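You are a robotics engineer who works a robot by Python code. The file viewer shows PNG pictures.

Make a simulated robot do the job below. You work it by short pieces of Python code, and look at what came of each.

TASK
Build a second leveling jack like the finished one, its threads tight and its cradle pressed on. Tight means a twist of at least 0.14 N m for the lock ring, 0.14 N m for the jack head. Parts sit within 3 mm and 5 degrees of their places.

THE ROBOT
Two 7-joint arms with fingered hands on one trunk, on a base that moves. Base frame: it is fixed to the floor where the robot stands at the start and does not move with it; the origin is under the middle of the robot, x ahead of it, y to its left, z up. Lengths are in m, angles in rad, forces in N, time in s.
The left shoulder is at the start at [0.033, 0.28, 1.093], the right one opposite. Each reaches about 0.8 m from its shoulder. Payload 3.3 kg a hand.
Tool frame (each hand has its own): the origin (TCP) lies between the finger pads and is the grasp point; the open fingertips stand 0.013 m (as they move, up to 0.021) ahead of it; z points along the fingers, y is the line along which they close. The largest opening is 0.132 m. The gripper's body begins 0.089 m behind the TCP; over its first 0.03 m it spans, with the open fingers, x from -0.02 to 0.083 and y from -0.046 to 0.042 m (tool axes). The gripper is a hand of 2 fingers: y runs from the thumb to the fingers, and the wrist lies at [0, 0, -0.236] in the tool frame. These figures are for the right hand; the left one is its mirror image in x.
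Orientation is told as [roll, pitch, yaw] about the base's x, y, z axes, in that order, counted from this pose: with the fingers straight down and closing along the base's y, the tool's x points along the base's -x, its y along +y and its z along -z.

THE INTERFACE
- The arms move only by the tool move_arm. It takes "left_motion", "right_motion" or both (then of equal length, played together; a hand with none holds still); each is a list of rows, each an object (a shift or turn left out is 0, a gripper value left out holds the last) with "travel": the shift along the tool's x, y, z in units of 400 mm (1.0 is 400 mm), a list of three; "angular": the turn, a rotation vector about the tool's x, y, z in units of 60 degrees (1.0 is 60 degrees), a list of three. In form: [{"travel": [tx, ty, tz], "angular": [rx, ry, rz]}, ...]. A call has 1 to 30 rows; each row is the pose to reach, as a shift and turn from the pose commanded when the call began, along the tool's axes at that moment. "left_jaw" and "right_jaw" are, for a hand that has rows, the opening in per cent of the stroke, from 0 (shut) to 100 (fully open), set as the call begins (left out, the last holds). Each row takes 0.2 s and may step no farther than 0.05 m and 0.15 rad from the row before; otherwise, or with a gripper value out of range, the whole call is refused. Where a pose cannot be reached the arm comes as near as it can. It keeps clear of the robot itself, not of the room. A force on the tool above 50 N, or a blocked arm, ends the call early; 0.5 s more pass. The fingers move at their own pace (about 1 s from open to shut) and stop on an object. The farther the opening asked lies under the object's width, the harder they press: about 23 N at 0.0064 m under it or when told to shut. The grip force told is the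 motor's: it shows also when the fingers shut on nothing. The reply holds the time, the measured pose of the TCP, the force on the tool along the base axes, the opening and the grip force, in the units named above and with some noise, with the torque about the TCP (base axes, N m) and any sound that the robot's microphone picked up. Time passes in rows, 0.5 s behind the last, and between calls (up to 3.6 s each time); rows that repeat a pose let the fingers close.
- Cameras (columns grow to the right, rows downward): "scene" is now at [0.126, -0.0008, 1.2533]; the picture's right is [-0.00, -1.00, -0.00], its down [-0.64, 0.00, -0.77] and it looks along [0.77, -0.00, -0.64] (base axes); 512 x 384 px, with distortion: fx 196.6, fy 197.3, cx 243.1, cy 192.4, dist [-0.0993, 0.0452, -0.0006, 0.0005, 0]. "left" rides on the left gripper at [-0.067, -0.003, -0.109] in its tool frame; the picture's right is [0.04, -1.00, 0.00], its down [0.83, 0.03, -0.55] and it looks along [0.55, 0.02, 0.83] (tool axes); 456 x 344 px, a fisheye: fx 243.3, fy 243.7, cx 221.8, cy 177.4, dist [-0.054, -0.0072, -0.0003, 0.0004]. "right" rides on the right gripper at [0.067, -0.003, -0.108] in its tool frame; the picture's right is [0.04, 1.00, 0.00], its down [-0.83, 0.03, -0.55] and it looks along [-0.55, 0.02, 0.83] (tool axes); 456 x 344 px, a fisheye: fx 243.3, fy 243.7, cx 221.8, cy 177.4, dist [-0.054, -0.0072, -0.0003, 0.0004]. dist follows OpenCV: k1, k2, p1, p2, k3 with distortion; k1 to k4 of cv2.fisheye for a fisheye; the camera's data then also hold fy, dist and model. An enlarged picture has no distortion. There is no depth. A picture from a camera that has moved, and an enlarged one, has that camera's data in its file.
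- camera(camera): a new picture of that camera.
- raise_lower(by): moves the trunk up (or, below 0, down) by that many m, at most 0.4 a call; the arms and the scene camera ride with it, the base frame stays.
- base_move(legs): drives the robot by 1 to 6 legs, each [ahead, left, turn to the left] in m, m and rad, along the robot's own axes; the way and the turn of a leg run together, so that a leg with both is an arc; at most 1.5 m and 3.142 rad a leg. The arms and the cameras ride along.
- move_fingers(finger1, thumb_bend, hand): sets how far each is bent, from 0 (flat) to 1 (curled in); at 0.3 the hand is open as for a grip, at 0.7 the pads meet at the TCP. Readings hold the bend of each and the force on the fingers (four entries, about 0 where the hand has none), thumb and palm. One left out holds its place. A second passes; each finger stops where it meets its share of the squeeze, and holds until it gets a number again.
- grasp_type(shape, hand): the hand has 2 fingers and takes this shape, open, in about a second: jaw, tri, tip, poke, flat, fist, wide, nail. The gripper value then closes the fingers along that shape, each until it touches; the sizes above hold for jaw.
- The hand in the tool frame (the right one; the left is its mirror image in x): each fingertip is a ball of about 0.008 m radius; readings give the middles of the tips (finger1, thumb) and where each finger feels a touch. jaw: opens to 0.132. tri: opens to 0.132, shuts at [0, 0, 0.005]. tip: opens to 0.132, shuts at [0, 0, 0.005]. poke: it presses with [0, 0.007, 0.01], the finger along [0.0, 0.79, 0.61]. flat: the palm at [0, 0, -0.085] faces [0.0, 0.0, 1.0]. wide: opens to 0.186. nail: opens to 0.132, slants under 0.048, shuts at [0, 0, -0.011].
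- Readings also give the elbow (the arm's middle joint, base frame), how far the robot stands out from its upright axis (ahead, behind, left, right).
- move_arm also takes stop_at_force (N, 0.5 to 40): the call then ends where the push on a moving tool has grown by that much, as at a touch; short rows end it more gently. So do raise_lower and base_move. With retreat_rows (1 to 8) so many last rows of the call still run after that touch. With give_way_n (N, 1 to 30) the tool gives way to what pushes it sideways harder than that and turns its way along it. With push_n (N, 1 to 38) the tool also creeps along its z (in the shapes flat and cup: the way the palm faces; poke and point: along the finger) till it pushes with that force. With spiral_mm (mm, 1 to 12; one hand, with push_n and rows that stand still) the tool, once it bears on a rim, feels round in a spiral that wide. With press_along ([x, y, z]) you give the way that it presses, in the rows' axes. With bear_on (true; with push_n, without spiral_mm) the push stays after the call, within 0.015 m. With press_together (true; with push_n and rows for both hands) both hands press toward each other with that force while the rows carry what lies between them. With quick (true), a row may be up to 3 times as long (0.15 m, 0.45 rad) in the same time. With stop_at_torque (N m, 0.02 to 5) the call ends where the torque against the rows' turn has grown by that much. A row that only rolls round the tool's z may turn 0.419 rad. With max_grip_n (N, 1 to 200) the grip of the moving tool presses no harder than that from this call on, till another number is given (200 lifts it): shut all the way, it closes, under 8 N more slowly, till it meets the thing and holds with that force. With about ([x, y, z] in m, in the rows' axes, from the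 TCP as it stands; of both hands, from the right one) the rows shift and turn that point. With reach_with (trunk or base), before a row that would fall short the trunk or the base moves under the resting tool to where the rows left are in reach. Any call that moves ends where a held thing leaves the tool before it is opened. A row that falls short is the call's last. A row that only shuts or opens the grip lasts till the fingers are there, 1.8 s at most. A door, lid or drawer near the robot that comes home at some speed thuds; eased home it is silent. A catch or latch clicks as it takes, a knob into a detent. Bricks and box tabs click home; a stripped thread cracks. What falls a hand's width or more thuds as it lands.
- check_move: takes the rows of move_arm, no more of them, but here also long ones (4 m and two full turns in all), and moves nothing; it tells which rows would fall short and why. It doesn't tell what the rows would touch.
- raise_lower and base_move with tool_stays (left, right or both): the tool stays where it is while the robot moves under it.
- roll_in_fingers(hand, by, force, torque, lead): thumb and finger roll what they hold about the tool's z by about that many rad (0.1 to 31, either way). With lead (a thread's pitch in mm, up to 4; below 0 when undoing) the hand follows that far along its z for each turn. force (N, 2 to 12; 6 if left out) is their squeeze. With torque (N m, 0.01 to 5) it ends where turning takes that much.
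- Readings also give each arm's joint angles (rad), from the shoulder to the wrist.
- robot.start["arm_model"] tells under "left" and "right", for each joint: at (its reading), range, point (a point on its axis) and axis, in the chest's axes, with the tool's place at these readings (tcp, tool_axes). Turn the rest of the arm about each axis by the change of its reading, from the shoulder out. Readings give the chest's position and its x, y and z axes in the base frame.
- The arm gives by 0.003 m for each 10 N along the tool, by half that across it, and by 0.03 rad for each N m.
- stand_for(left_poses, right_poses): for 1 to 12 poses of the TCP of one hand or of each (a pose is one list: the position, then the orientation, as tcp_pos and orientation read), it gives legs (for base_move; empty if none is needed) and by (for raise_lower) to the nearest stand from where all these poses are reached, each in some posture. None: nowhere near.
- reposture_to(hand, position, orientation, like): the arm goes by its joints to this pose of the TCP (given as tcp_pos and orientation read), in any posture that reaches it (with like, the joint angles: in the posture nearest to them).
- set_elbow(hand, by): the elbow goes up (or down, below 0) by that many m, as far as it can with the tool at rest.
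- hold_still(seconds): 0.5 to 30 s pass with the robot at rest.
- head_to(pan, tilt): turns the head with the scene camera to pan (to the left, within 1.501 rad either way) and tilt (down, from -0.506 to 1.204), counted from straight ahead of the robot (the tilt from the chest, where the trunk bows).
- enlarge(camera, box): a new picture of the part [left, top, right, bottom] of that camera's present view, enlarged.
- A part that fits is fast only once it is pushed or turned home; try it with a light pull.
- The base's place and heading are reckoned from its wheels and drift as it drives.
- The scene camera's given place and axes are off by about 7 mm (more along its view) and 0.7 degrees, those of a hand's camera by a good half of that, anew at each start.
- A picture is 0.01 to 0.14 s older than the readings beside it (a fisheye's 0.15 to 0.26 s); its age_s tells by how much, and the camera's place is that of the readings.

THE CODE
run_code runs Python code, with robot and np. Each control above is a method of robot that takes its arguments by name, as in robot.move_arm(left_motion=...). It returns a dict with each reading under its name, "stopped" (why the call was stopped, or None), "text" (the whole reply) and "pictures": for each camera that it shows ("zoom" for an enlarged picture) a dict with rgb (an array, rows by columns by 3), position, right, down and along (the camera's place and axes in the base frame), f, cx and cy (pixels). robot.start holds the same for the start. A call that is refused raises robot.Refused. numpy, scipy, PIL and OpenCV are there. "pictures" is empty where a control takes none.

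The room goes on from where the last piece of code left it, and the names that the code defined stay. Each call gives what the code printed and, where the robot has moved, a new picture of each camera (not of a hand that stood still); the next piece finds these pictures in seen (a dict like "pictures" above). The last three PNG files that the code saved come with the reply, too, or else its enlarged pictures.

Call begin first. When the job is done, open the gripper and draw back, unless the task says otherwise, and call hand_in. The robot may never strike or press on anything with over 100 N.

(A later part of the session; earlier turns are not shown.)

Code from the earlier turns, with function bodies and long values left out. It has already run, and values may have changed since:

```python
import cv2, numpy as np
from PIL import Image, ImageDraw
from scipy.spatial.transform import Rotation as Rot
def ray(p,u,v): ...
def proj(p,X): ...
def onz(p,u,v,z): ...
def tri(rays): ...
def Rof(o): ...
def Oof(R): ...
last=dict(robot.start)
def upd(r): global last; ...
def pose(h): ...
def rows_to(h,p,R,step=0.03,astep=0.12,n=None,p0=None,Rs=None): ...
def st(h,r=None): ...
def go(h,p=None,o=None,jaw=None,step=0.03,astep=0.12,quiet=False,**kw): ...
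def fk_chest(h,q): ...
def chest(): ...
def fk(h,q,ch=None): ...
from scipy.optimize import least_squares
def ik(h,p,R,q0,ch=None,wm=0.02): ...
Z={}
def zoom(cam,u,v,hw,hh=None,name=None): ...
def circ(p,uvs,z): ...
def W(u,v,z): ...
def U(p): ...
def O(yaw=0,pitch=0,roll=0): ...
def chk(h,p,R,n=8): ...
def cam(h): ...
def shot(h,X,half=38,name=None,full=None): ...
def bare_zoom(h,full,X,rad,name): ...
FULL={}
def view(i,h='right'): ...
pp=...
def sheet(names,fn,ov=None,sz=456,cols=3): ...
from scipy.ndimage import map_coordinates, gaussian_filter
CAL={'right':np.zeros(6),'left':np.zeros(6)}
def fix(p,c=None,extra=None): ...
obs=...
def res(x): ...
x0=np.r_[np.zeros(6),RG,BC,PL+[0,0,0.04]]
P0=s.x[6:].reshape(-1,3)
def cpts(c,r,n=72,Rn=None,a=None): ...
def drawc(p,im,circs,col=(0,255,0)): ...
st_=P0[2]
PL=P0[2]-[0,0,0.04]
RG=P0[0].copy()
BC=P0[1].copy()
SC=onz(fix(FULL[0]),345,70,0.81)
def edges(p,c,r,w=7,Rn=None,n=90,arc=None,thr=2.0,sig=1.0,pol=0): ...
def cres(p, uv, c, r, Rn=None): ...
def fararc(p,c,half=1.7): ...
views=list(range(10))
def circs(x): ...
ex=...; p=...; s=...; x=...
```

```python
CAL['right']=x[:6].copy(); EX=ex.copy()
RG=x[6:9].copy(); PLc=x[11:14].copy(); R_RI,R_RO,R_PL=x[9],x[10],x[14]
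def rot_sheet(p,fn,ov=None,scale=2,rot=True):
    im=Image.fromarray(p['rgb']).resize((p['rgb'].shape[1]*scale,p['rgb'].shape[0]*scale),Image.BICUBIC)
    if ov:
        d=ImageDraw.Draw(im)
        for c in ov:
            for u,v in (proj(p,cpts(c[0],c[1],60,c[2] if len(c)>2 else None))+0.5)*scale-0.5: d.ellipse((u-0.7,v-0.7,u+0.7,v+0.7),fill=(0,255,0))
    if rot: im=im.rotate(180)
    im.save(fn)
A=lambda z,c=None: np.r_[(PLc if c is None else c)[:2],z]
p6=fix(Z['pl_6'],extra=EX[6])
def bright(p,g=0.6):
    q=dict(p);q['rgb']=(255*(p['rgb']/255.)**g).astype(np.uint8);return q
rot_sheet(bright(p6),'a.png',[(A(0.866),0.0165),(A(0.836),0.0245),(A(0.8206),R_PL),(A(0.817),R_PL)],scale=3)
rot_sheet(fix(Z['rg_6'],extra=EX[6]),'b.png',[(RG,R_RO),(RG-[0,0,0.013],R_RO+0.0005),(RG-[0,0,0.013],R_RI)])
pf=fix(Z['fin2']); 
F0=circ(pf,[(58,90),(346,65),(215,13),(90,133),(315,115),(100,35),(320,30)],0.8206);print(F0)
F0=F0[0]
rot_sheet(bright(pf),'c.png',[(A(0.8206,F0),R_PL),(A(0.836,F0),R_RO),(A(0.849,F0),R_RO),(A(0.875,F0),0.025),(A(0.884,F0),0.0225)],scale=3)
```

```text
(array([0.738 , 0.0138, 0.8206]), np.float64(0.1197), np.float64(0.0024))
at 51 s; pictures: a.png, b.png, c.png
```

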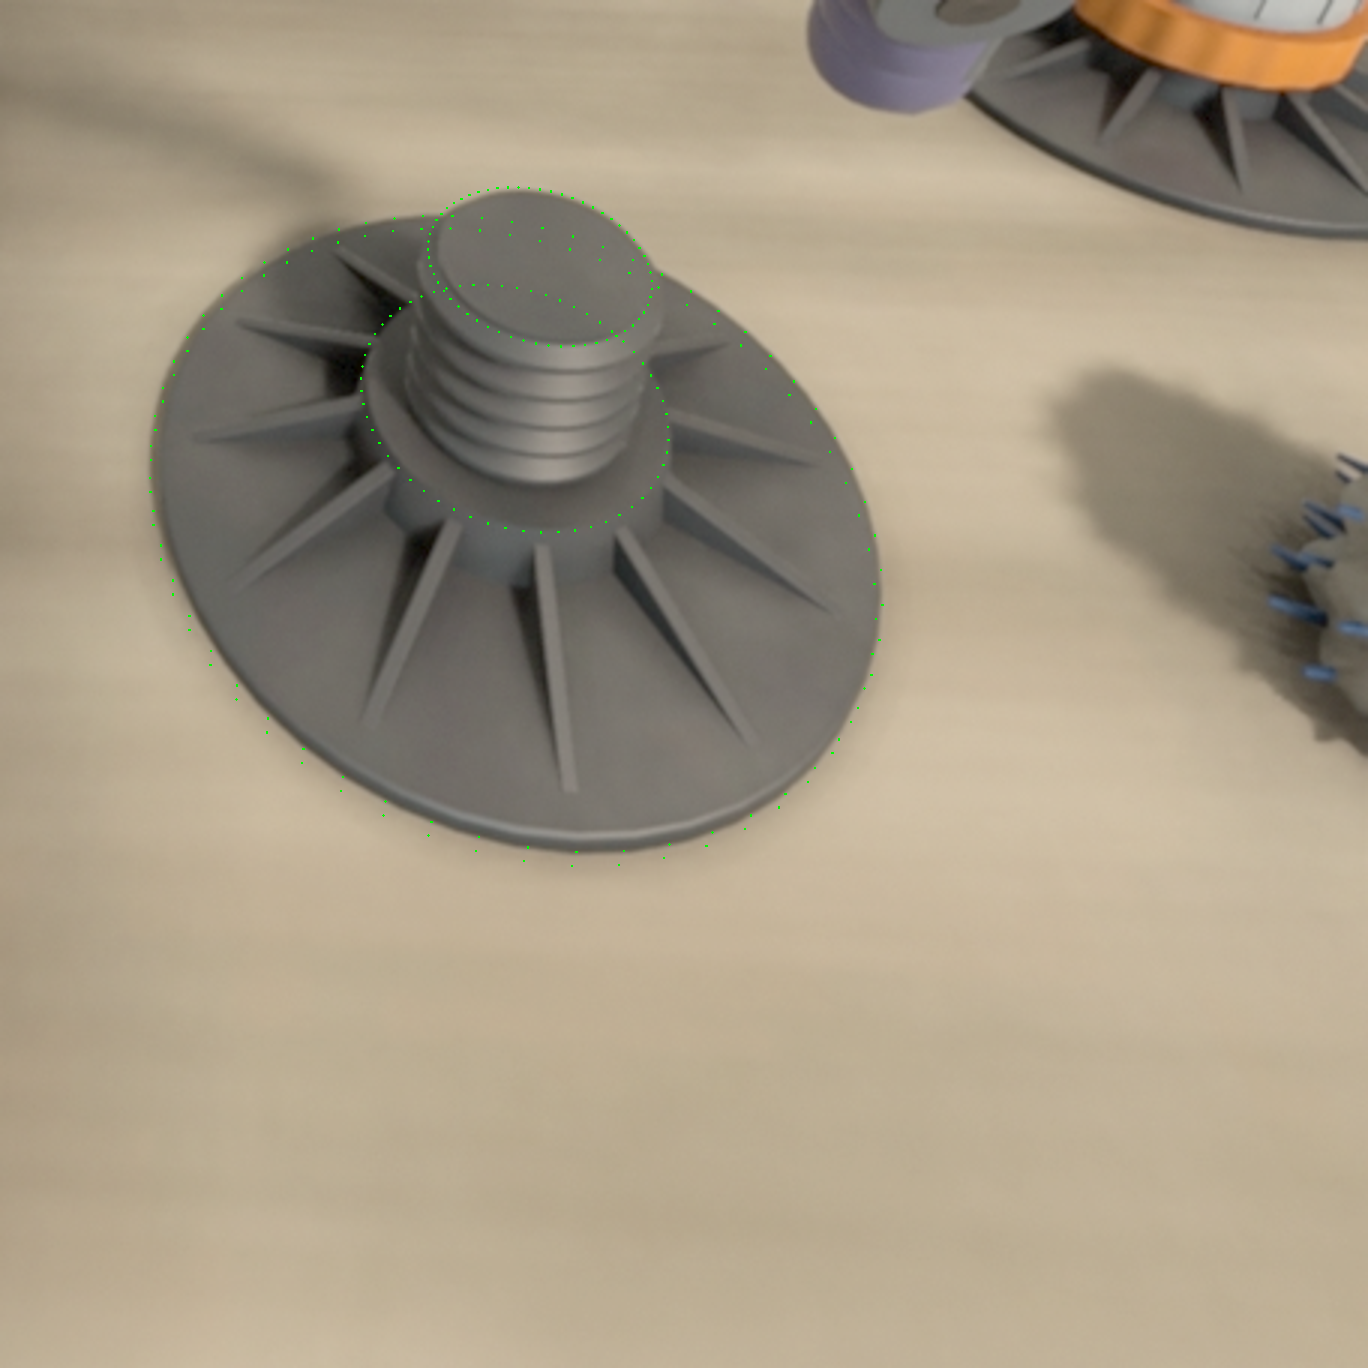

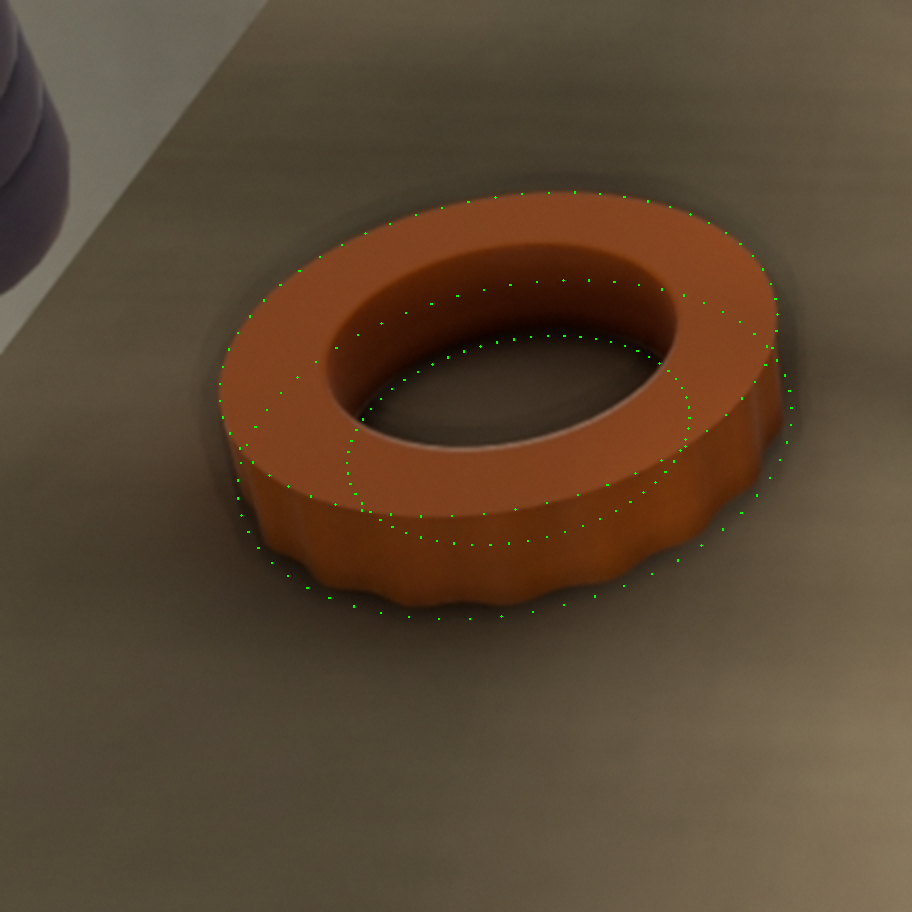

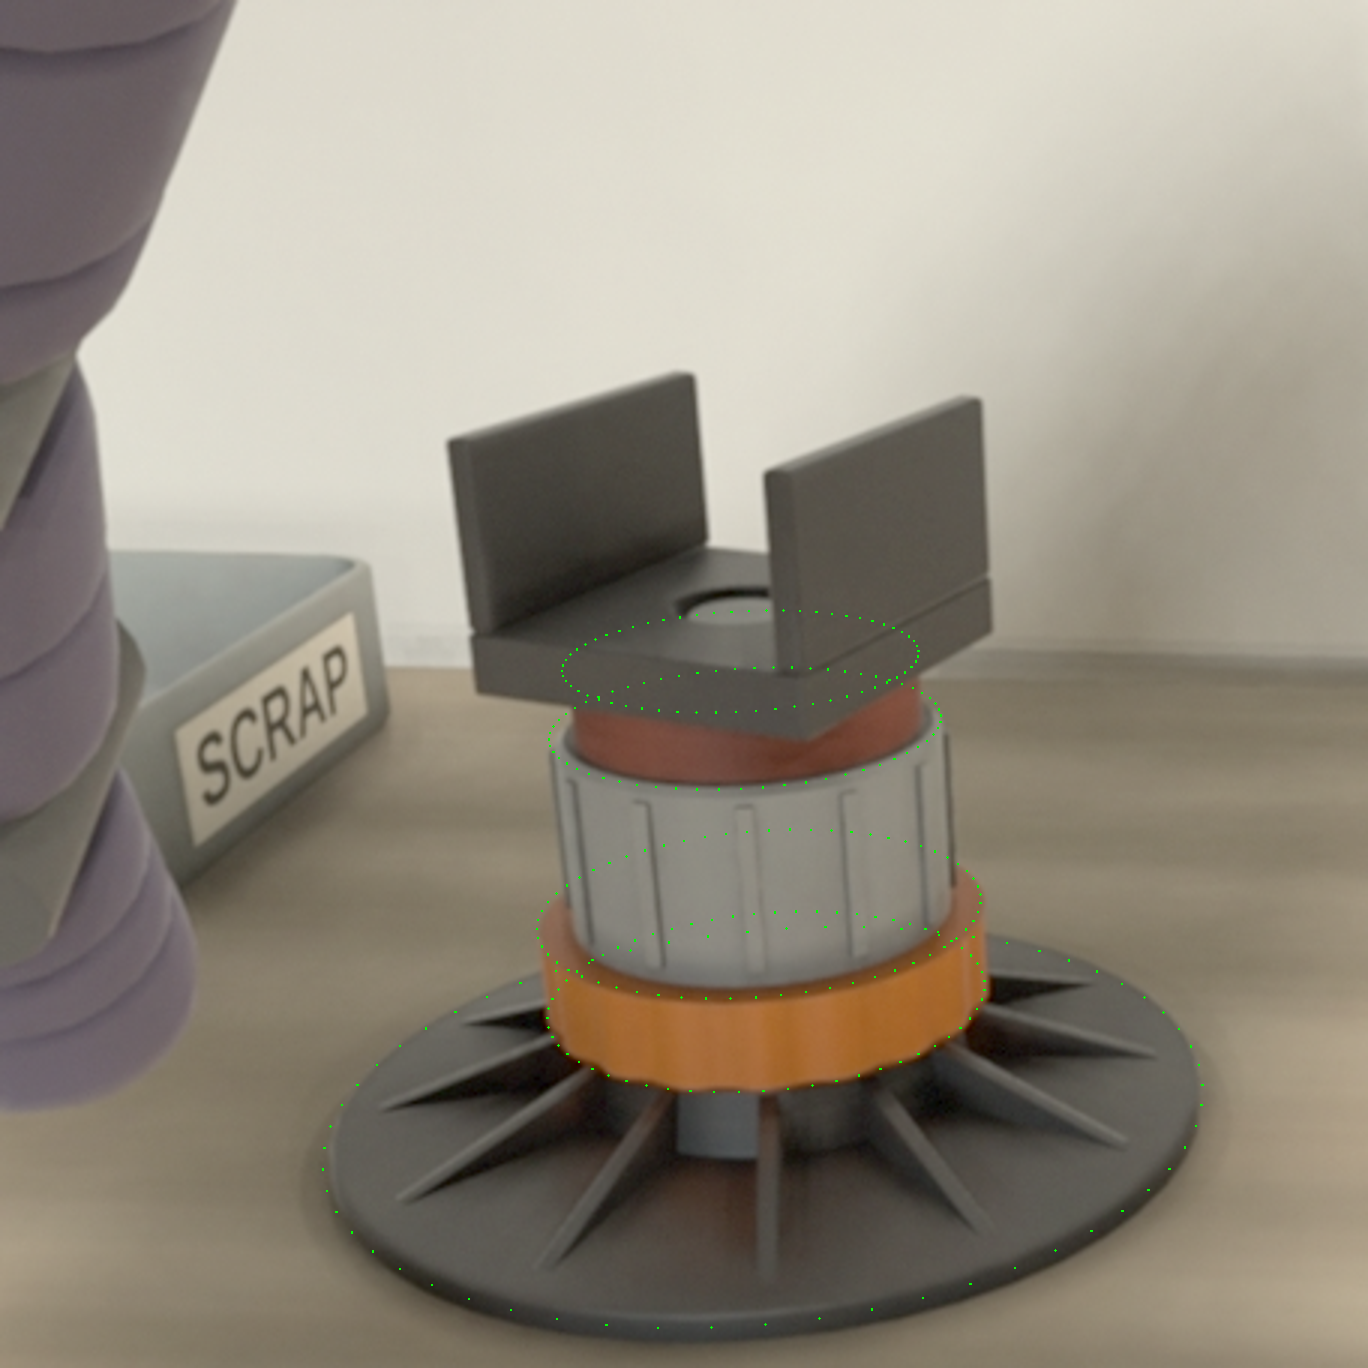

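```python
T=0.819
def hold_rows(n): return [{'travel':[0,0,0]}]*n
def jaw(h,w,n=3,**kw):
    r=upd(robot.move_arm(**{h+'_motion':hold_rows(n),h+'_jaw':float(np.clip(w/0.132*100,0,100))},**kw))
    print(h,'w',r[h+'_gripper_width'],'gf',r[h+'_gripper_force'],'tips',r[h+'_fingertips'],'ff',r[h+'_finger forces'],'F',r[h+'_contact_force'],r['stopped']); return r
go('right',np.r_[RG[:2],0.90],O(0))
for w in [0.075,0.066,0.058,0.050,0.044]: jaw('right',w)
r=jaw('right',0.058); print(r['text'])
p=fix(cam('right')); pc,Rc=pose('right')
tips=np.array(last['right_fingertips'])@Rc.T+pc
z1=fix(zoom('right',222,135,100,100)); 
im=Image.fromarray(z1['rgb']).resize((912,912),Image.BICUBIC);d=ImageDraw.Draw(im)
for t in tips:
    u,v=proj(z1,t)[0]*2; rr=0.008/np.linalg.norm(t-z1['position'])*z1['f']*2; d.ellipse((u-rr,v-rr,u+rr,v+rr),outline=(0,255,0))
for u,v in proj(z1,cpts(RG,R_RI))*2: d.point((u,v),fill=(0,255,0))
im.save('a.png')
zs=shot('scene',pc+[0,0,0.02],50,full=robot.camera(camera='scene')['pictures']['scene']);Image.fromarray(zs['rgb']).save('b.png')
```

```text
right pos [0.6425 0.3278 0.8999] ori [-0.001  0.007  0.211] F [-0.1, 0.2, 0.2] M [-0.01, 0.0, -0.03] w 0.1322 gf 0.1 q [1.866, -0.291, -2.457, 0.693, -1.052, 0.883, 1.119] stopped: None
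right w 0.0747 gf 0.1 tips [[-0.0006, 0.0453, 0.0056], [0.0, -0.0457, 0.0039]] ff [0.0, 0.0, 0.1, 0.1, 0.1, 0.0] F [0.3, 0.5, 0.4] None
right w 0.065 gf 0.0 tips [[-0.0002, 0.0405, 0.0046], [0.0005, -0.0402, 0.0053]] ff [0.1, 0.0, 0.0, 0.0, 0.1, 0.1] F [-0.5, 0.1, 0.3] None
right w 0.0569 gf 0.0 tips [[-0.0001, 0.0363, 0.0058], [-0.0004, -0.0368, 0.0048]] ff [0.0, 0.0, 0.0, 0.0, 0.1, 0.0] F [-0.7, 0.1, 0.8] None
right w 0.0506 gf 0.0 tips [[0.0001, 0.0326, 0.0048], [0.0001, -0.0326, 0.0045]] ff [0.0, 0.0, 0.0, 0.0, 0.1, 0.1] F [0.3, -0.1, 0.4] None
right w 0.0427 gf 0.1 tips [[-0.0003, 0.0299, 0.0045], [0.0, -0.0302, 0.0049]] ff [0.1, 0.1, 0.1, 0.0, 0.0, 0.0] F [-0.7, 0.4, 0.1] None
right w 0.0568 gf 0.1 tips [[-0.0003, 0.0352, 0.0045], [-0.0002, -0.0373, 0.0052]] ff [0.0, 0.0, 0.1, 0.0, 0.0, 0.0] F [-0.2, 0.0, 0.0] None
clock: 60.1
left_tcp_pos: [0.3841, 0.7935, 1.0586]
left_orientation: [-0.001, -0.005, 0.221]
left_contact_force: [-0.2, 0.0, -0.3]
left_mean force: [-0.05, 0.05, -0.11]
left_moment: [-0.03, 0.02, -0.01]
left_gripper_width: 0.1319
left_gripper_force: 0.0
left_shape: jaw
left_bend: [0.3, 0.3]
left_finger forces: [0.1, 0.0, 0.1, 0.0, 0.1, 0.0]
left_fingertips: [[0.0001, 0.0743, 0.0051], [0.0002, -0.0749, 0.0055]]
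left_joint angles: [2.674, 0.805, -2.459, 1.738, -1.468, 0.644, -2.494]
left_elbow: [0.1657, 0.7989, 1.3561]
right_tcp_pos: [0.6408, 0.3258, 0.9002]
right_orientation: [-0.003, 0.0, 0.203]
right_contact_force: [-0.2, 0.0, 0.0]
right_mean force: [0.32, -0.14, 0.15]
right_moment: [-0.01, -0.01, 0.01]
right_gripper_width: 0.0568
right_gripper_force: 0.1
right_shape: jaw
right_bend: [0.53, 0.53]
right_finger forces: [0.0, 0.0, 0.1, 0.0, 0.0, 0.0]
right_fingertips: [[-0.0003, 0.0352, 0.0045], [-0.0002, -0.0373, 0.0052]]
right_joint angles: [1.873, -0.276, -2.421, 0.724, -1.07, 0.843, 1.126]
right_elbow: [0.4593, 0.1891, 1.2282]
right joints allow a turn about the tool's z of: [0.349, -4.363]
trunk travel left (down, up): [-0.456, 0.305]
robot x, y, heading: [0.1233, 0.3042, 0.226]
stands out: [0.556, 0.299, 0.557, 0.342]
chest position: [0.1369, 0.3073, 1.1744]
chest axes: [[0.975, 0.2195, -0.0353], [-0.2197, 0.9756, -0.0018], [0.0341, 0.0096, 0.9994]]
head pan, tilt: [-0.002, 0.693]
at 60 s; pictures: scene, right, a.png, b.png
```

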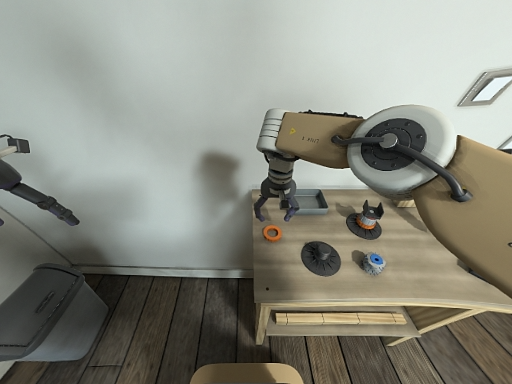

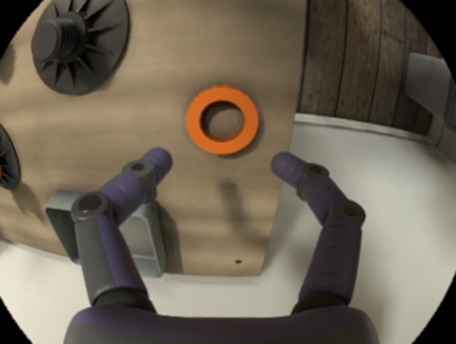

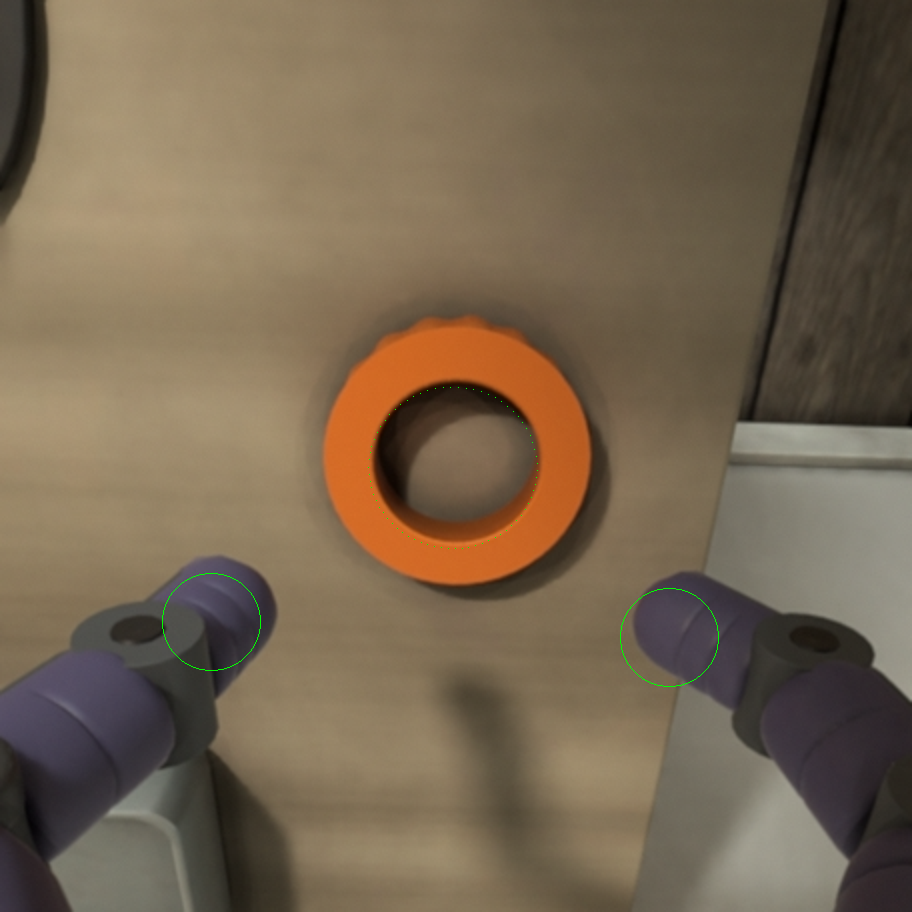

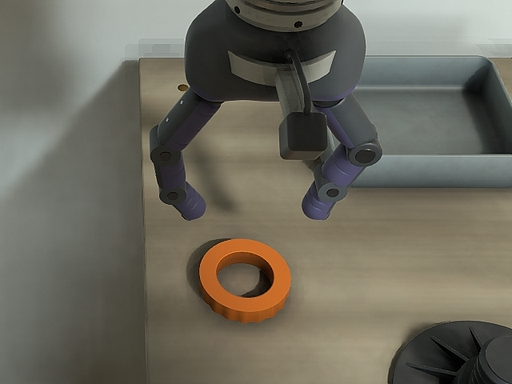

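```python
L=[];Cc=[]
for i in range(8):
    r=upd(robot.hold_still(seconds=0.5)); L.append(np.r_[r['right_tcp_pos'],r['right_orientation'],np.ravel(r['right_fingertips']),r['right_moment']])
    p=cam('right'); Cc.append(np.r_[p['position'],p['along'],p['right']])
L=np.array(L);Cc=np.array(Cc)
np.set_printoptions(precision=4,suppress=True,linewidth=170)
print(L);print(L.mean(0));print(L.std(0));print(Cc);print(Cc.std(0))
pc=L[:,:3].mean(0);Rc=Rof(L[:,3:6].mean(0))
print('mount',Rc.T@(Cc[:,:3].mean(0)-pc),Rc.T@Cc[:,3:6].mean(0),Rc.T@Cc[:,6:9].mean(0))
print([ (pp:=FULL[i])['tcp'][1].T@(pp['position']-pp['tcp'][0]) for i in range(10)])
print(r['text'][-900:])
```

```text
[[ 0.6408  0.3258  0.9002 -0.003   0.      0.203  -0.0003  0.0352  0.0045 -0.0002 -0.0373  0.0052 -0.02    0.02   -0.02  ]
 [ 0.6408  0.3258  0.9001 -0.003   0.      0.203  -0.0003  0.0352  0.0045 -0.0002 -0.0373  0.0052  0.      0.     -0.01  ]
 [ 0.6408  0.3258  0.9002 -0.003   0.      0.203  -0.0003  0.0352  0.0045 -0.0002 -0.0373  0.0052 -0.03    0.      0.    ]
 [ 0.6408  0.3258  0.9002 -0.003   0.      0.203  -0.0003  0.0352  0.0045 -0.0002 -0.0373  0.0052  0.      0.03    0.02  ]
 [ 0.6408  0.3258  0.9002 -0.003   0.      0.203  -0.0003  0.0352  0.0045 -0.0002 -0.0373  0.0052  0.03    0.01   -0.02  ]
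 [ 0.6408  0.3258  0.9001 -0.003   0.      0.203  -0.0003  0.0352  0.0045 -0.0002 -0.0373  0.0052 -0.05   -0.02   -0.02  ]
 [ 0.6408  0.3258  0.9001 -0.003   0.      0.203  -0.0003  0.0352  0.0045 -0.0002 -0.0373  0.0052  0.01    0.01    0.    ]
 [ 0.6408  0.3258  0.9001 -0.003   0.      0.203  -0.0003  0.0352  0.0045 -0.0002 -0.0373  0.0052  0.03    0.01    0.    ]]
[ 0.6408  0.3258  0.9002 -0.003   0.      0.203  -0.0003  0.0352  0.0045 -0.0002 -0.0373  0.0052 -0.0038  0.0075 -0.0063]
[0.     0.     0.     0.     0.     0.     0.     0.     0.     0.     0.     0.     0.0264 0.0139 0.0132]
[[ 0.5754  0.3111  1.0081  0.5363  0.1306 -0.8338 -0.2426  0.9701 -0.0041]
 [ 0.5754  0.3111  1.0081  0.5363  0.1306 -0.8338 -0.2426  0.9701 -0.0041]
 [ 0.5754  0.3111  1.0081  0.5363  0.1306 -0.8338 -0.2426  0.9701 -0.0041]
 [ 0.5754  0.3111  1.0081  0.5363  0.1306 -0.8338 -0.2426  0.9701 -0.0041]
 [ 0.5754  0.3111  1.0081  0.5363  0.1306 -0.8338 -0.2426  0.9701 -0.0041]
 [ 0.5754  0.3111  1.0081  0.5363  0.1306 -0.8338 -0.2426  0.9701 -0.0041]
 [ 0.5754  0.3111  1.0081  0.5363  0.1306 -0.8338 -0.2426  0.9701 -0.0041]
 [ 0.5754  0.3111  1.0081  0.5363  0.1306 -0.8338 -0.2426  0.9701 -0.0041]]
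[0. 0. 0. 0. 0. 0. 0. 0. 0.]
mount [ 0.067  -0.0015 -0.1079] [-0.5516  0.0223  0.8337] [0.042  0.9991 0.0011]
[array([ 0.0672, -0.0025, -0.1102]), array([ 0.0674, -0.0028, -0.1075]), array([ 0.0662, -0.004 , -0.11  ]), array([ 0.0681, -0.0034, -0.1074]), array([ 0.0683, -0.0029, -0.111 ]), array([ 0.0662, -0.0042, -0.108 ]), array([ 0.0675, -0.002 , -0.1086]), array([ 0.0659, -0.0036, -0.1099]), array([ 0.0672, -0.0047, -0.1105]), array([ 0.0653, -0.0011, -0.1089])]
0.805, -2.459, 1.738, -1.468, 0.644, -2.494]
left_elbow: [0.1657, 0.7989, 1.3561]
right_tcp_pos: [0.6408, 0.3258, 0.9001]
right_orientation: [-0.003, 0.0, 0.203]
right_contact_force: [0.3, -0.1, 0.2]
right_mean force: [-0.37, -0.06, -0.06]
right_moment: [0.03, 0.01, 0.0]
right_gripper_width: 0.0568
right_gripper_force: 0.1
right_shape: jaw
right_bend: [0.53, 0.53]
right_finger forces: [0.0, 0.0, 0.1, 0.0, 0.0, 0.1]
right_fingertips: [[-0.0003, 0.0352, 0.0045], [-0.0002, -0.0373, 0.0052]]
right_joint angles: [1.873, -0.276, -2.421, 0.724, -1.07, 0.843, 1.126]
right_elbow: [0.4593, 0.1891, 1.2282]
trunk travel left (down, up): [-0.456, 0.305]
robot x, y, heading: [0.1233, 0.3042, 0.226]
stands out: [0.556, 0.299, 0.557, 0.342]
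chest position: [0.1369, 0.3073, 1.1744]
chest axes: [[0.975, 0.2195, -0.0353], [-0.2197, 0.9756, -0.0018], [0.0341, 0.0096, 0.9994]]
head pan, tilt: [-0.002, 0.693]
at 64 s; pictures: scene
```

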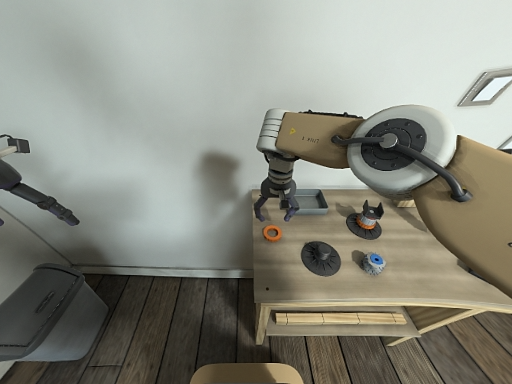

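```python
def camR(p):
    u,_,vt=np.linalg.svd(np.c_[p['right'],p['down'],p['along']]);return u@vt
L=[]
for i in range(10):
    dz=0.004*(1 if i%2==0 else -1)
    r=upd(robot.move_arm(right_motion=[{'travel':[0,0,dz/0.4]}]*3)); p=r['pictures']['right']; pc,Rc=pose('right')
    L.append((pc,Rc,p['position'],camR(p)))
    print(pc,Oof(Rc),p['position'],Rot.from_matrix(camR(p)@L[0][3].T).as_rotvec(),r['right_joint angles'])
allm=[(a,b,c,d) for a,b,c,d in L]+[(FULL[i]['tcp'][0],FULL[i]['tcp'][1],FULL[i]['position'],camR(FULL[i])) for i in range(10)]
tm=np.array([b.T@(c-a) for a,b,c,d in allm]); Rm=Rot.from_matrix([b.T@d for a,b,c,d in allm])
print(tm.mean(0),tm.std(0),Rm.mean().as_matrix().T,(Rm*Rm.mean().inv()).as_rotvec().std(0))
```

```text
Traceback (most recent call last):
  File "code21", line 7, in <module>
    r=upd(robot.move_arm(right_motion=[{'travel':[0,0,dz/0.4]}]*3)); p=r['pictures']['right']; pc,Rc=pose('right')
                                                                       ~~~~~~~~~~~~~^^^^^^^^^
KeyError: 'right'
at 65 s; pictures: scene, right
```

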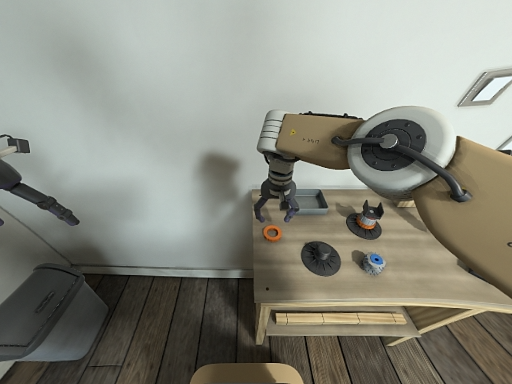

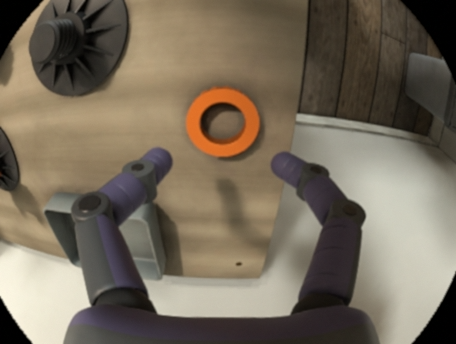

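```python
L=[]
for i in range(10):
    dz=0.004*(-1 if i%2==0 else 1)
    r=upd(robot.move_arm(right_motion=[{'travel':[0,0,dz/0.4]}]*3)); p=cam('right'); pc,Rc=pose('right')
    L.append((pc,Rc,p['position'],camR(p)))
    print(pc,Oof(Rc),p['position'],Rot.from_matrix(camR(p)@L[0][3].T).as_rotvec(),r['right_joint angles'])
allm=[(a,b,c,d) for a,b,c,d in L]+[(FULL[i]['tcp'][0],FULL[i]['tcp'][1],FULL[i]['position'],camR(FULL[i])) for i in range(10)]
tm=np.array([b.T@(c-a) for a,b,c,d in allm]); Rm=Rot.from_matrix([b.T@d for a,b,c,d in allm])
print(tm.mean(0),tm.std(0),Rm.mean().as_matrix().T,(Rm*Rm.mean().inv()).as_rotvec().std(0))
```

```text
[0.6407 0.3261 0.8997] [-0.003  0.     0.203] [0.5754 0.31   1.0098] [0. 0. 0.] [1.874, -0.272, -2.416, 0.728, -1.072, 0.838, 1.126]
[0.6403 0.3263 0.8965] [-0.003  0.     0.203] [0.5758 0.3106 1.0055] [ 0.0008 -0.0009 -0.0003] [1.864, -0.272, -2.416, 0.724, -1.068, 0.831, 1.127]
[0.6407 0.3267 0.8998] [-0.003  0.     0.203] [0.5754 0.3092 1.0103] [ 0.0006 -0.0008 -0.0007] [1.874, -0.272, -2.416, 0.726, -1.073, 0.84, 1.124]
[0.6398 0.3255 0.8968] [-0.003  0.     0.203] [0.5739 0.3105 1.0056] [-0.0002  0.0001 -0.0037] [1.866, -0.274, -2.414, 0.724, -1.07, 0.831, 1.126]
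[0.6395 0.325  0.8998] [-0.003  0.     0.203] [0.573  0.3106 1.0082] [ 0.0011 -0.      0.0006] [1.876, -0.267, -2.403, 0.738, -1.079, 0.826, 1.124]
[0.6398 0.3249 0.8962] [-0.003  0.     0.203] [0.5739 0.3096 1.0052] [ 0.0004 -0.0005 -0.001 ] [1.864, -0.269, -2.409, 0.731, -1.072, 0.822, 1.126]
[0.6403 0.3248 0.8978] [-0.003  0.     0.203] [0.5738 0.3087 1.0089] [ 0.0021 -0.0007  0.0013] [1.874, -0.265, -2.402, 0.74, -1.079, 0.824, 1.122]
[0.64   0.3259 0.8964] [-0.003  0.     0.203] [0.5752 0.3093 1.0062] [-0.0002 -0.0005 -0.0021] [1.866, -0.271, -2.41, 0.728, -1.073, 0.826, 1.124]
[0.6401 0.3275 0.9009] [-0.003  0.     0.203] [0.5745 0.3103 1.0102] [ 0.0007 -0.0016 -0.0015] [1.871, -0.276, -2.417, 0.721, -1.075, 0.84, 1.122]
[0.6402 0.3257 0.8952] [-0.003  0.     0.203] [0.5749 0.3108 1.0053] [ 0.0006 -0.0017 -0.0013] [1.862, -0.272, -2.41, 0.726, -1.073, 0.826, 1.124]
[ 0.0672 -0.0029 -0.1094] [0.0008 0.001  0.0011] [[ 0.0412  0.9992  0.0003]
 [-0.8325  0.0345 -0.553 ]
 [-0.5526  0.0225  0.8332]] [0.0011 0.0008 0.0014]
at 72 s; pictures: scene
```

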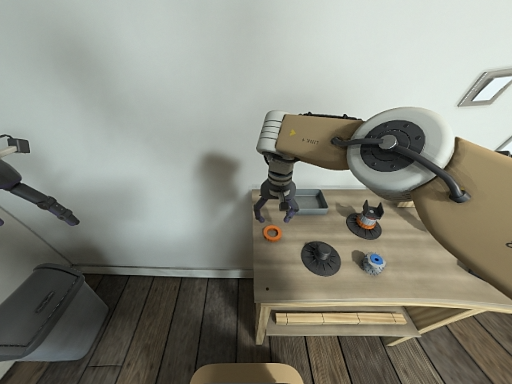

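```python
MT=np.array([0.067,-0.003,-0.1085]); MR=Rm.mean().as_matrix()
def toolcam(p):
    # camera expressed in the tool frame (calibrated)
    q=dict(p); q['position']=MT.copy(); q['right'],q['down'],q['along']=MR.T; return fix(q,CAL['right'])
ims=[];TIPZ={}
for w in [0.10,0.058,0.02]:
    jaw('right',w,5)
    full=toolcam(cam('right'))
    for k in (0,1):
        t=np.array(last['right_fingertips'][k]); u,v=proj(full,t)[0]
        z=toolcam(zoom('right',u,v,36,36)); TIPZ[(w,k)]=(z,t)
        im=Image.fromarray(z['rgb']);d=ImageDraw.Draw(im)
        u,v=proj(z,t)[0]; rr=0.008/np.linalg.norm(t-z['position'])*z['f']; d.ellipse((u-rr,v-rr,u+rr,v+rr),outline=(0,255,0)); d.text((3,3),f'{w} {k} {u:.0f} {v:.0f} {rr:.0f}')
        ims.append({'rgb':np.array(im)})
sheet(ims,'a.png',cols=2)
```

```text
right w 0.1001 gf 0.1 tips [[-0.0001, 0.0579, 0.0057], [-0.0008, -0.0588, 0.0047]] ff [0.1, 0.1, 0.0, 0.1, 0.0, 0.0] F [0.2, 0.2, 0.6] None
right w 0.0575 gf 0.1 tips [[-0.0001, 0.0359, 0.0052], [-0.0004, -0.0385, 0.0052]] ff [0.0, 0.1, 0.1, 0.1, 0.0, 0.0] F [-0.2, -0.2, 0.2] None
right w 0.0192 gf 0.1 tips [[0.0002, 0.0176, 0.0041], [0.0004, -0.0187, 0.0052]] ff [0.0, 0.0, 0.0, 0.0, 0.0, 0.0] F [0.4, 0.4, 0.8] None
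at 78 s; pictures: scene, right, a.png
```

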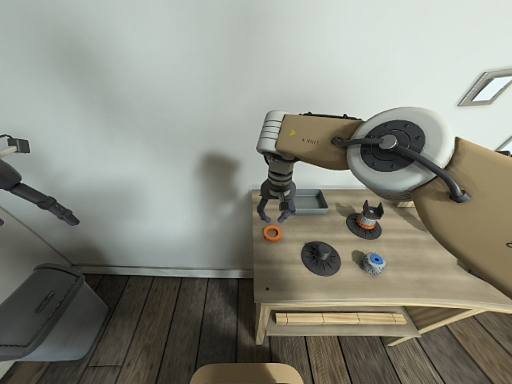

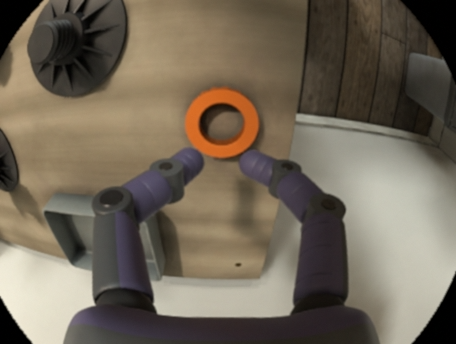

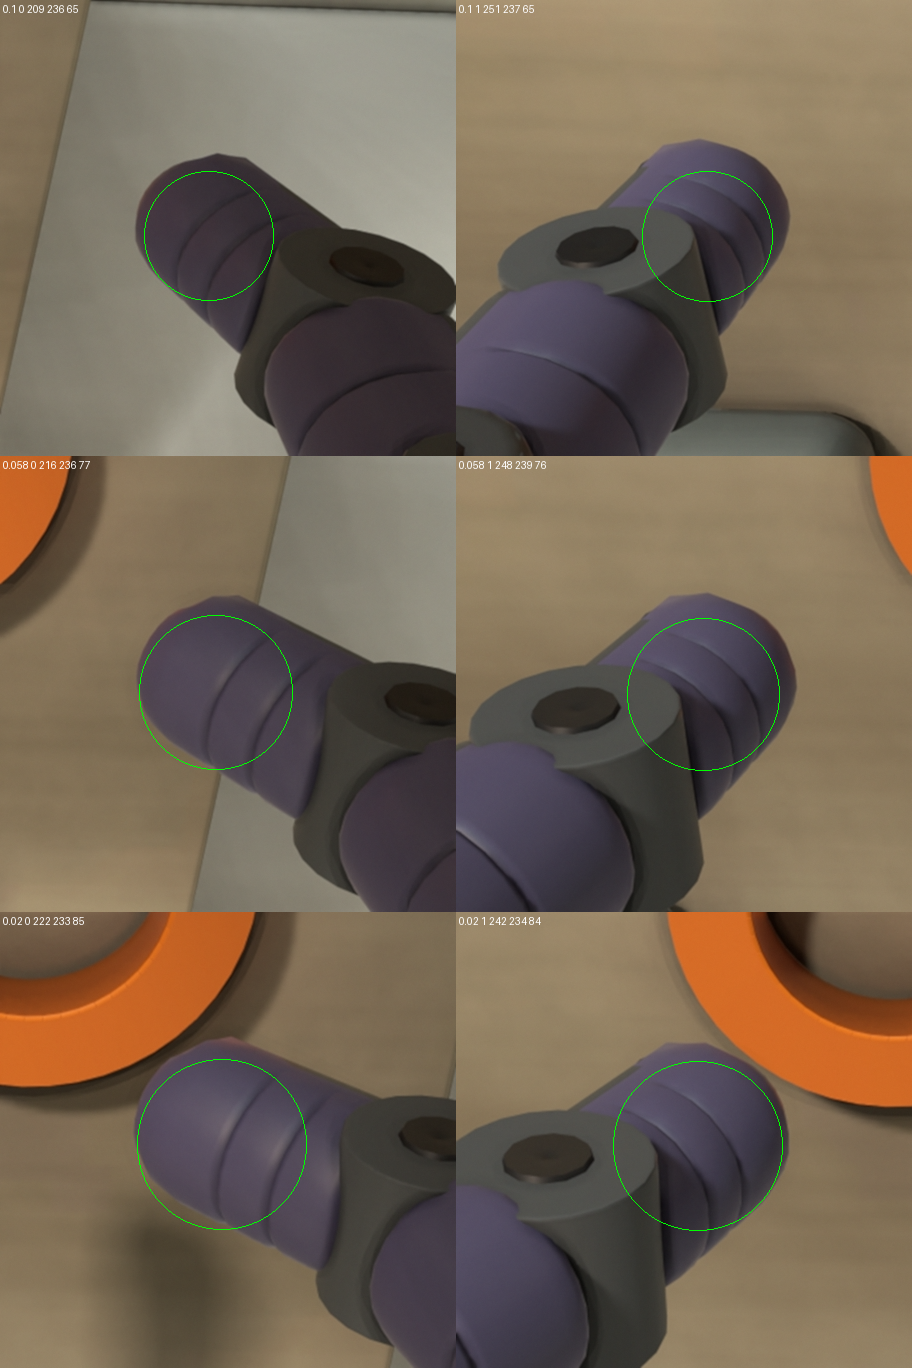

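```python
def wcam(p,h='right'):
    # calibrated camera, in base axes, with origin at the true TCP (only the orientation reading is used)
    _,Rc=pose(h); q=toolcam(p)
    for k in ('position','right','down','along'): q[k]=Rc@q[k]
    return q
def fitc(p,c0,cs,free='xyz',Rn=None,ws=(12,6,3,3),thr=4,verbose=True):
    # cs: list of (dz, r, far-only?) ; fits the centre (and tilt if 't' in free)
    c=np.array(c0,float); Rn=np.eye(3) if Rn is None else Rn.copy()
    idx=[i for i,k in enumerate('xyz') if k in free]; nt=2 if 't' in free else 0
    for w in ws:
        E=[]
        for cc in cs:
            dz,r_,far=cc[:3]; pol=cc[3] if len(cc)>3 else 0
            arc=None
            if far is True: arc=fararc(p,c)
            elif far=='near': a,b=fararc(p,c,1.3); arc=(a+np.pi,b+np.pi)
            elif far: arc=far
            e=edges(p,c+Rn[:,2]*dz,r_,w,Rn=Rn,n=70,arc=arc,thr=thr,pol=pol); E.append(e)
        def un(y):
            c2=c.copy();c2[idx]+=y[:len(idx)]
            R2=Rot.from_rotvec([y[-2],y[-1],0]).as_matrix()@Rn if nt else Rn
            return c2,R2
        def f(y):
            c2,R2=un(y)
            return np.concatenate([cres(p,e,c2+R2[:,2]*cc[0],cc[1],R2) for e,cc in zip(E,cs) if len(e)])
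        s=least_squares(f,np.zeros(len(idx)+nt),loss='cauchy',f_scale=max(0.7,w/5),x_scale=np.r_[[1e-3]*len(idx),[0.02]*nt]); c,Rn=un(s.x)
    if verbose: print('fit',c,'n',[len(e) for e in E],'med',np.median(np.abs(s.fun)).round(2),('normal',Rn[:,2]) if nt else '')
    return (c,Rn) if nt else c
def look(X,rad,h='right'):
    # X relative to the TCP, base axes
    full=wcam(cam(h),h); u,v=proj(full,X)[0]; half=max(37,1.2*243*rad/np.linalg.norm(X-full['position']))
    return wcam(zoom(h,u,v,half,half),h)
def rel(h,d=(0,0,0),w=(0,0,0),n=None,step=0.01,astep=0.12,hold=0,quiet=False,**kw):
    # relative move in base axes
    _,Rc=pose(h); d=Rc.T@np.array(d,float); w=Rc.T@np.array(w,float)
    N=n or max(1,int(np.ceil(max(np.linalg.norm(d)/step,np.linalg.norm(w)/astep))))
    rows=[{'travel':list(map(float,d*(i/N)/0.4)),'angular':list(map(float,w*(i/N)/(np.pi/3)))} for i in range(1,N+1)]
    rows+=[rows[-1]]*hold
    r=upd(robot.move_arm(**{h+'_motion':rows},**kw))
    if not quiet: st(h)
    return r
def level(h='right'):
    _,Rc=pose(h); return np.cross(Rc[:,2],[0,0,-1])
jaw('right',0.080,4)
rel('right',[0,0,-0.04],level(),hold=1)
X=RG-pose('right')[0]; z=look(X,0.032); X1=fitc(z,X,[(0,R_RI,False),(0,R_RO,True)]); print(X,X1+pose('right')[0])
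rot_sheet(z,'a.png',[(X1,R_RI),(X1,R_RO)],rot=False)
```

```text
right w 0.0797 gf 0.0 tips [[-0.0008, 0.0474, 0.0058], [0.0006, -0.0485, 0.0047]] ff [0.0, 0.0, 0.1, 0.0, 0.1, 0.0] F [0.2, -0.4, 0.9] None
right pos [0.6416 0.3269 0.8543] ori [0.003 0.003 0.205] F [-0.4, -0.1, -1.7] M [0.01, -0.03, 0.01] w 0.0797 gf 0.1 q [1.761, -0.281, -2.438, 0.672, -1.018, 0.785, 1.134] stopped: None
fit [-0.1648  0.0015  0.2306] n [1, 0] med 0.0 
[-0.0023 -0.0007 -0.0233] [0.4768 0.3284 1.0849]
at 81 s; pictures: scene, right, a.png
```

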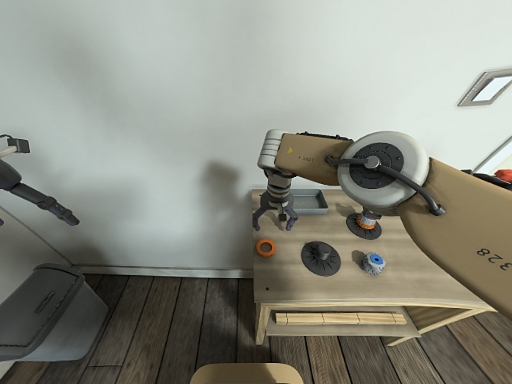

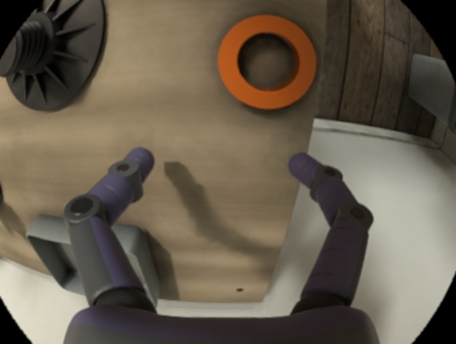

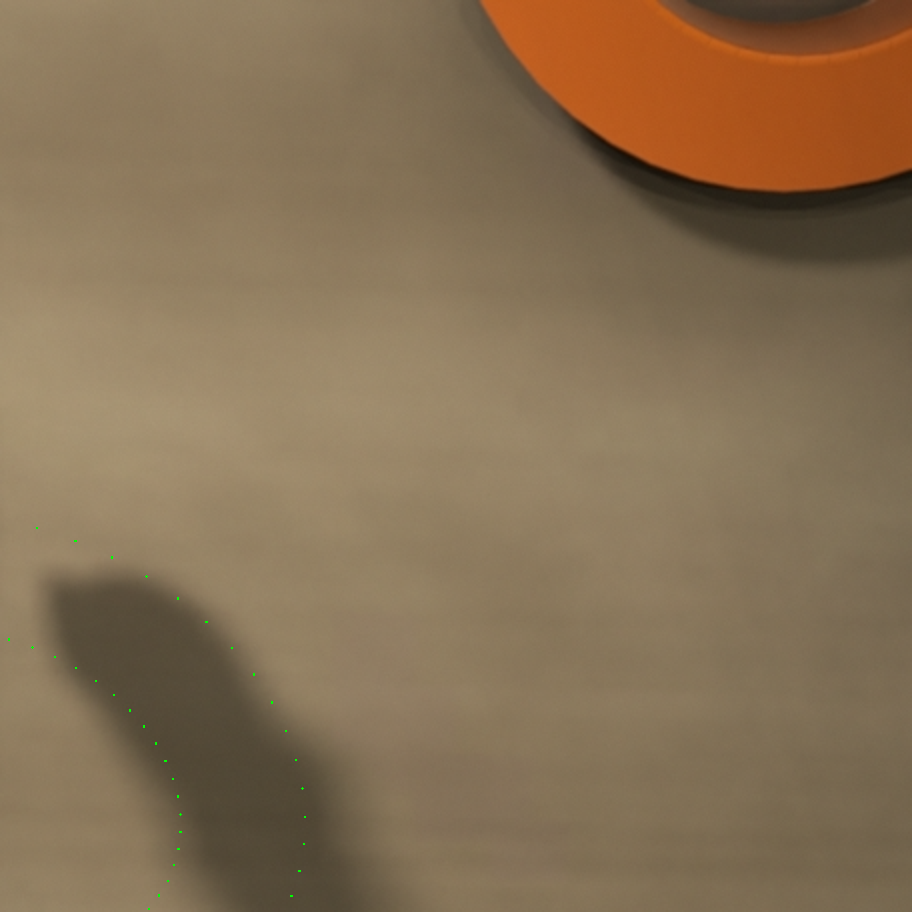

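```python
print(last['text'] if 'sound' in last['text'].lower() else 'no sound in last reply', r['text'][:200])
pA=wcam(cam('right')); 
X=onz(pA,268,62,RG[2]-pose('right')[0][2]); z=look(X,0.032); X1=fitc(z,X,[(0,R_RI,False),(0,R_RO,True)],ws=(20,10,5,3)); print('ring now',X1+pose('right')[0],'was',RG)
rot_sheet(z,'a.png',[(X1,R_RI),(X1,R_RO)],rot=False)
RG=X1+pose('right')[0]
rel('right',[0,0,0.06],step=0.02)
go('right',np.r_[(RG[:2]+PLc[:2])/2,0.94],O(0))
view(10)
for n,c,cs in [('rg',RG,[(0,R_RI,False),(0,R_RO,True)]),('pl',PLc,[(0,R_PL,True)])]:
    X=c-pose('right')[0]; z=look(X,0.032 if n=='rg' else 0.06); X1=fitc(z,X,cs); print(n,X1+pose('right')[0],c)
```

```text
no sound in last reply clock: 71.8
left_tcp_pos: [0.3841, 0.7935, 1.0586]
left_orientation: [-0.001, -0.005, 0.221]
left_contact_force: [-0.3, 0.9, 0.5]
left_mean force: [0.3, 0.01, 0.02]
left_moment: [0.02, 0.01, 0.02]
lef
fit [-0.062   0.0126 -0.0252] n [68, 70] med 0.18 
ring now [0.5796 0.3395 0.8291] was [0.6393 0.3262 0.831 ]
right pos [0.6392 0.3276 0.9166] ori [0.004 0.001 0.207] F [-0.2, -0.4, -0.2] M [0.03, 0.01, -0.02] w 0.0797 gf 0.1 q [1.904, -0.271, -2.402, 0.726, -1.101, 0.859, 1.101] stopped: None
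right pos [0.5809 0.257  0.9398] ori [ 0.006 -0.003  0.205] F [0.3, -0.7, 0.8] M [0.01, 0.01, 0.0] w 0.0796 gf 0.0 q [2.028, 0.175, -2.004, 1.478, -1.25, 0.443, 1.304] stopped: None
fit [-0.0022  0.0834 -0.1083] n [70, 63] med 0.12 
rg [0.5796 0.3393 0.8312] [0.5796 0.3395 0.8291]
fit [-0.0003 -0.0795 -0.1175] n [67] med 0.48 
pl [0.5815 0.1764 0.822 ] [0.5822 0.1756 0.8206]
at 84 s; pictures: scene, right, a.png
```

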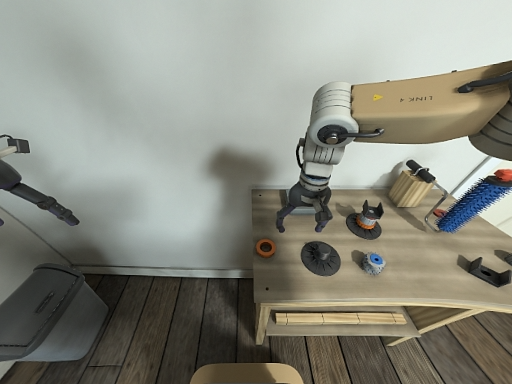

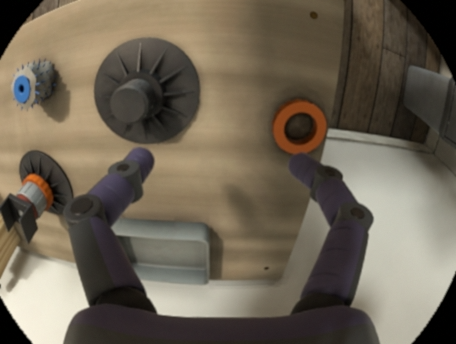

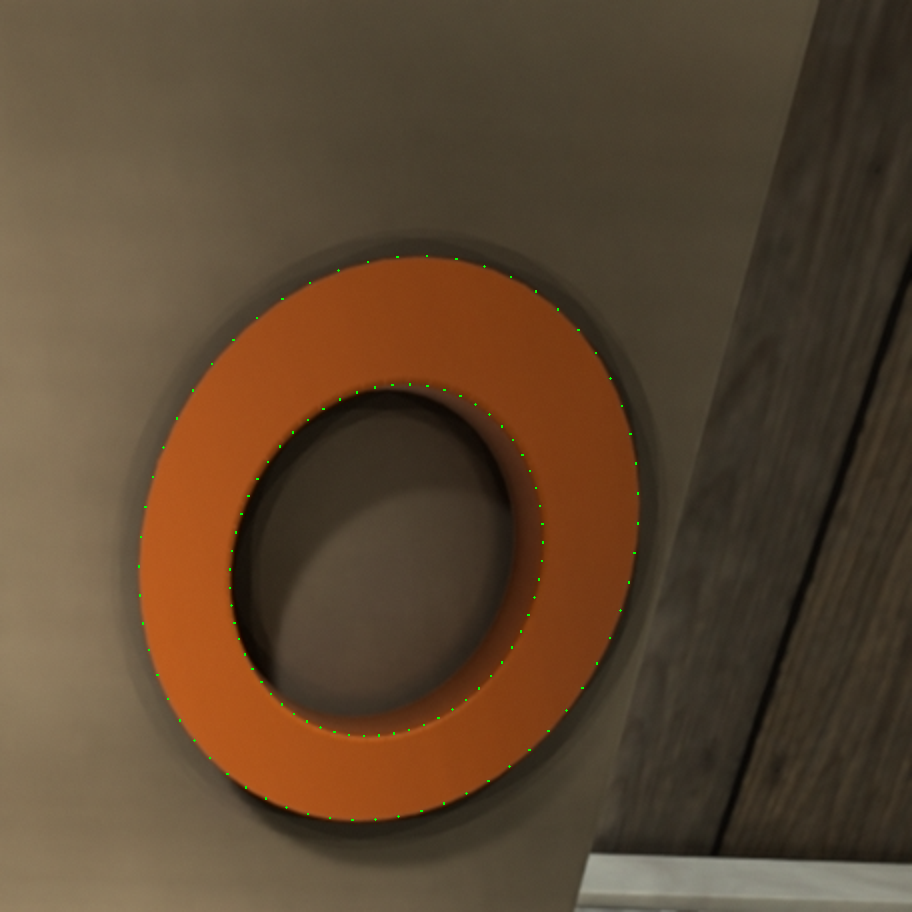

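```python
RG=np.array([0.5796,0.3394,0.831])
go('right',np.r_[RG[:2],0.91],O(np.pi/2))
def find_ring(Xw,show='a.png'):
    X=Xw-pose('right')[0]; z=look(X,0.032); X1=fitc(z,X,[(0,R_RI,False),(0,R_RO,True)],ws=(20,10,5,3))
    rot_sheet(z,show,[(X1,R_RI),(X1,R_RO)],rot=False,scale=1); print('ring rel',X1,'abs',X1+pose('right')[0]); return X1
X1=find_ring(RG)
if np.linalg.norm(X1+pose('right')[0]-RG)<0.005:
    rel('right',[X1[0],X1[1],X1[2]+0.022],level(),hold=1,stop_at_force=4)
    X1=find_ring(RG,'b.png')
```

```text
right pos [0.5782 0.3389 0.9096] ori [-0.002  0.005  1.782] F [0.3, -0.1, 0.4] M [0.02, -0.01, 0.01] w 0.0796 gf 0.0 q [2.028, -0.169, -2.248, 1.21, -0.99, 0.639, -0.136] stopped: None
fit [ 0.0012 -0.0001 -0.0797] n [68, 70] med 0.1 
ring rel [ 0.0012 -0.0001 -0.0797] abs [0.5794 0.3388 0.8299]
right pos [0.5797 0.3397 0.8515] ori [-0.001 -0.003  1.783] F [-0.4, 0.0, 0.1] M [0.0, -0.04, -0.01] w 0.0796 gf 0.0 q [1.854, -0.169, -2.217, 1.131, -1.021, 0.501, -0.199] stopped: None
fit [-0.0006 -0.0014 -0.0223] n [69, 70] med 0.15 
ring rel [-0.0006 -0.0014 -0.0223] abs [0.5791 0.3383 0.8292]
at 90 s; pictures: scene, right, a.png, b.png
```

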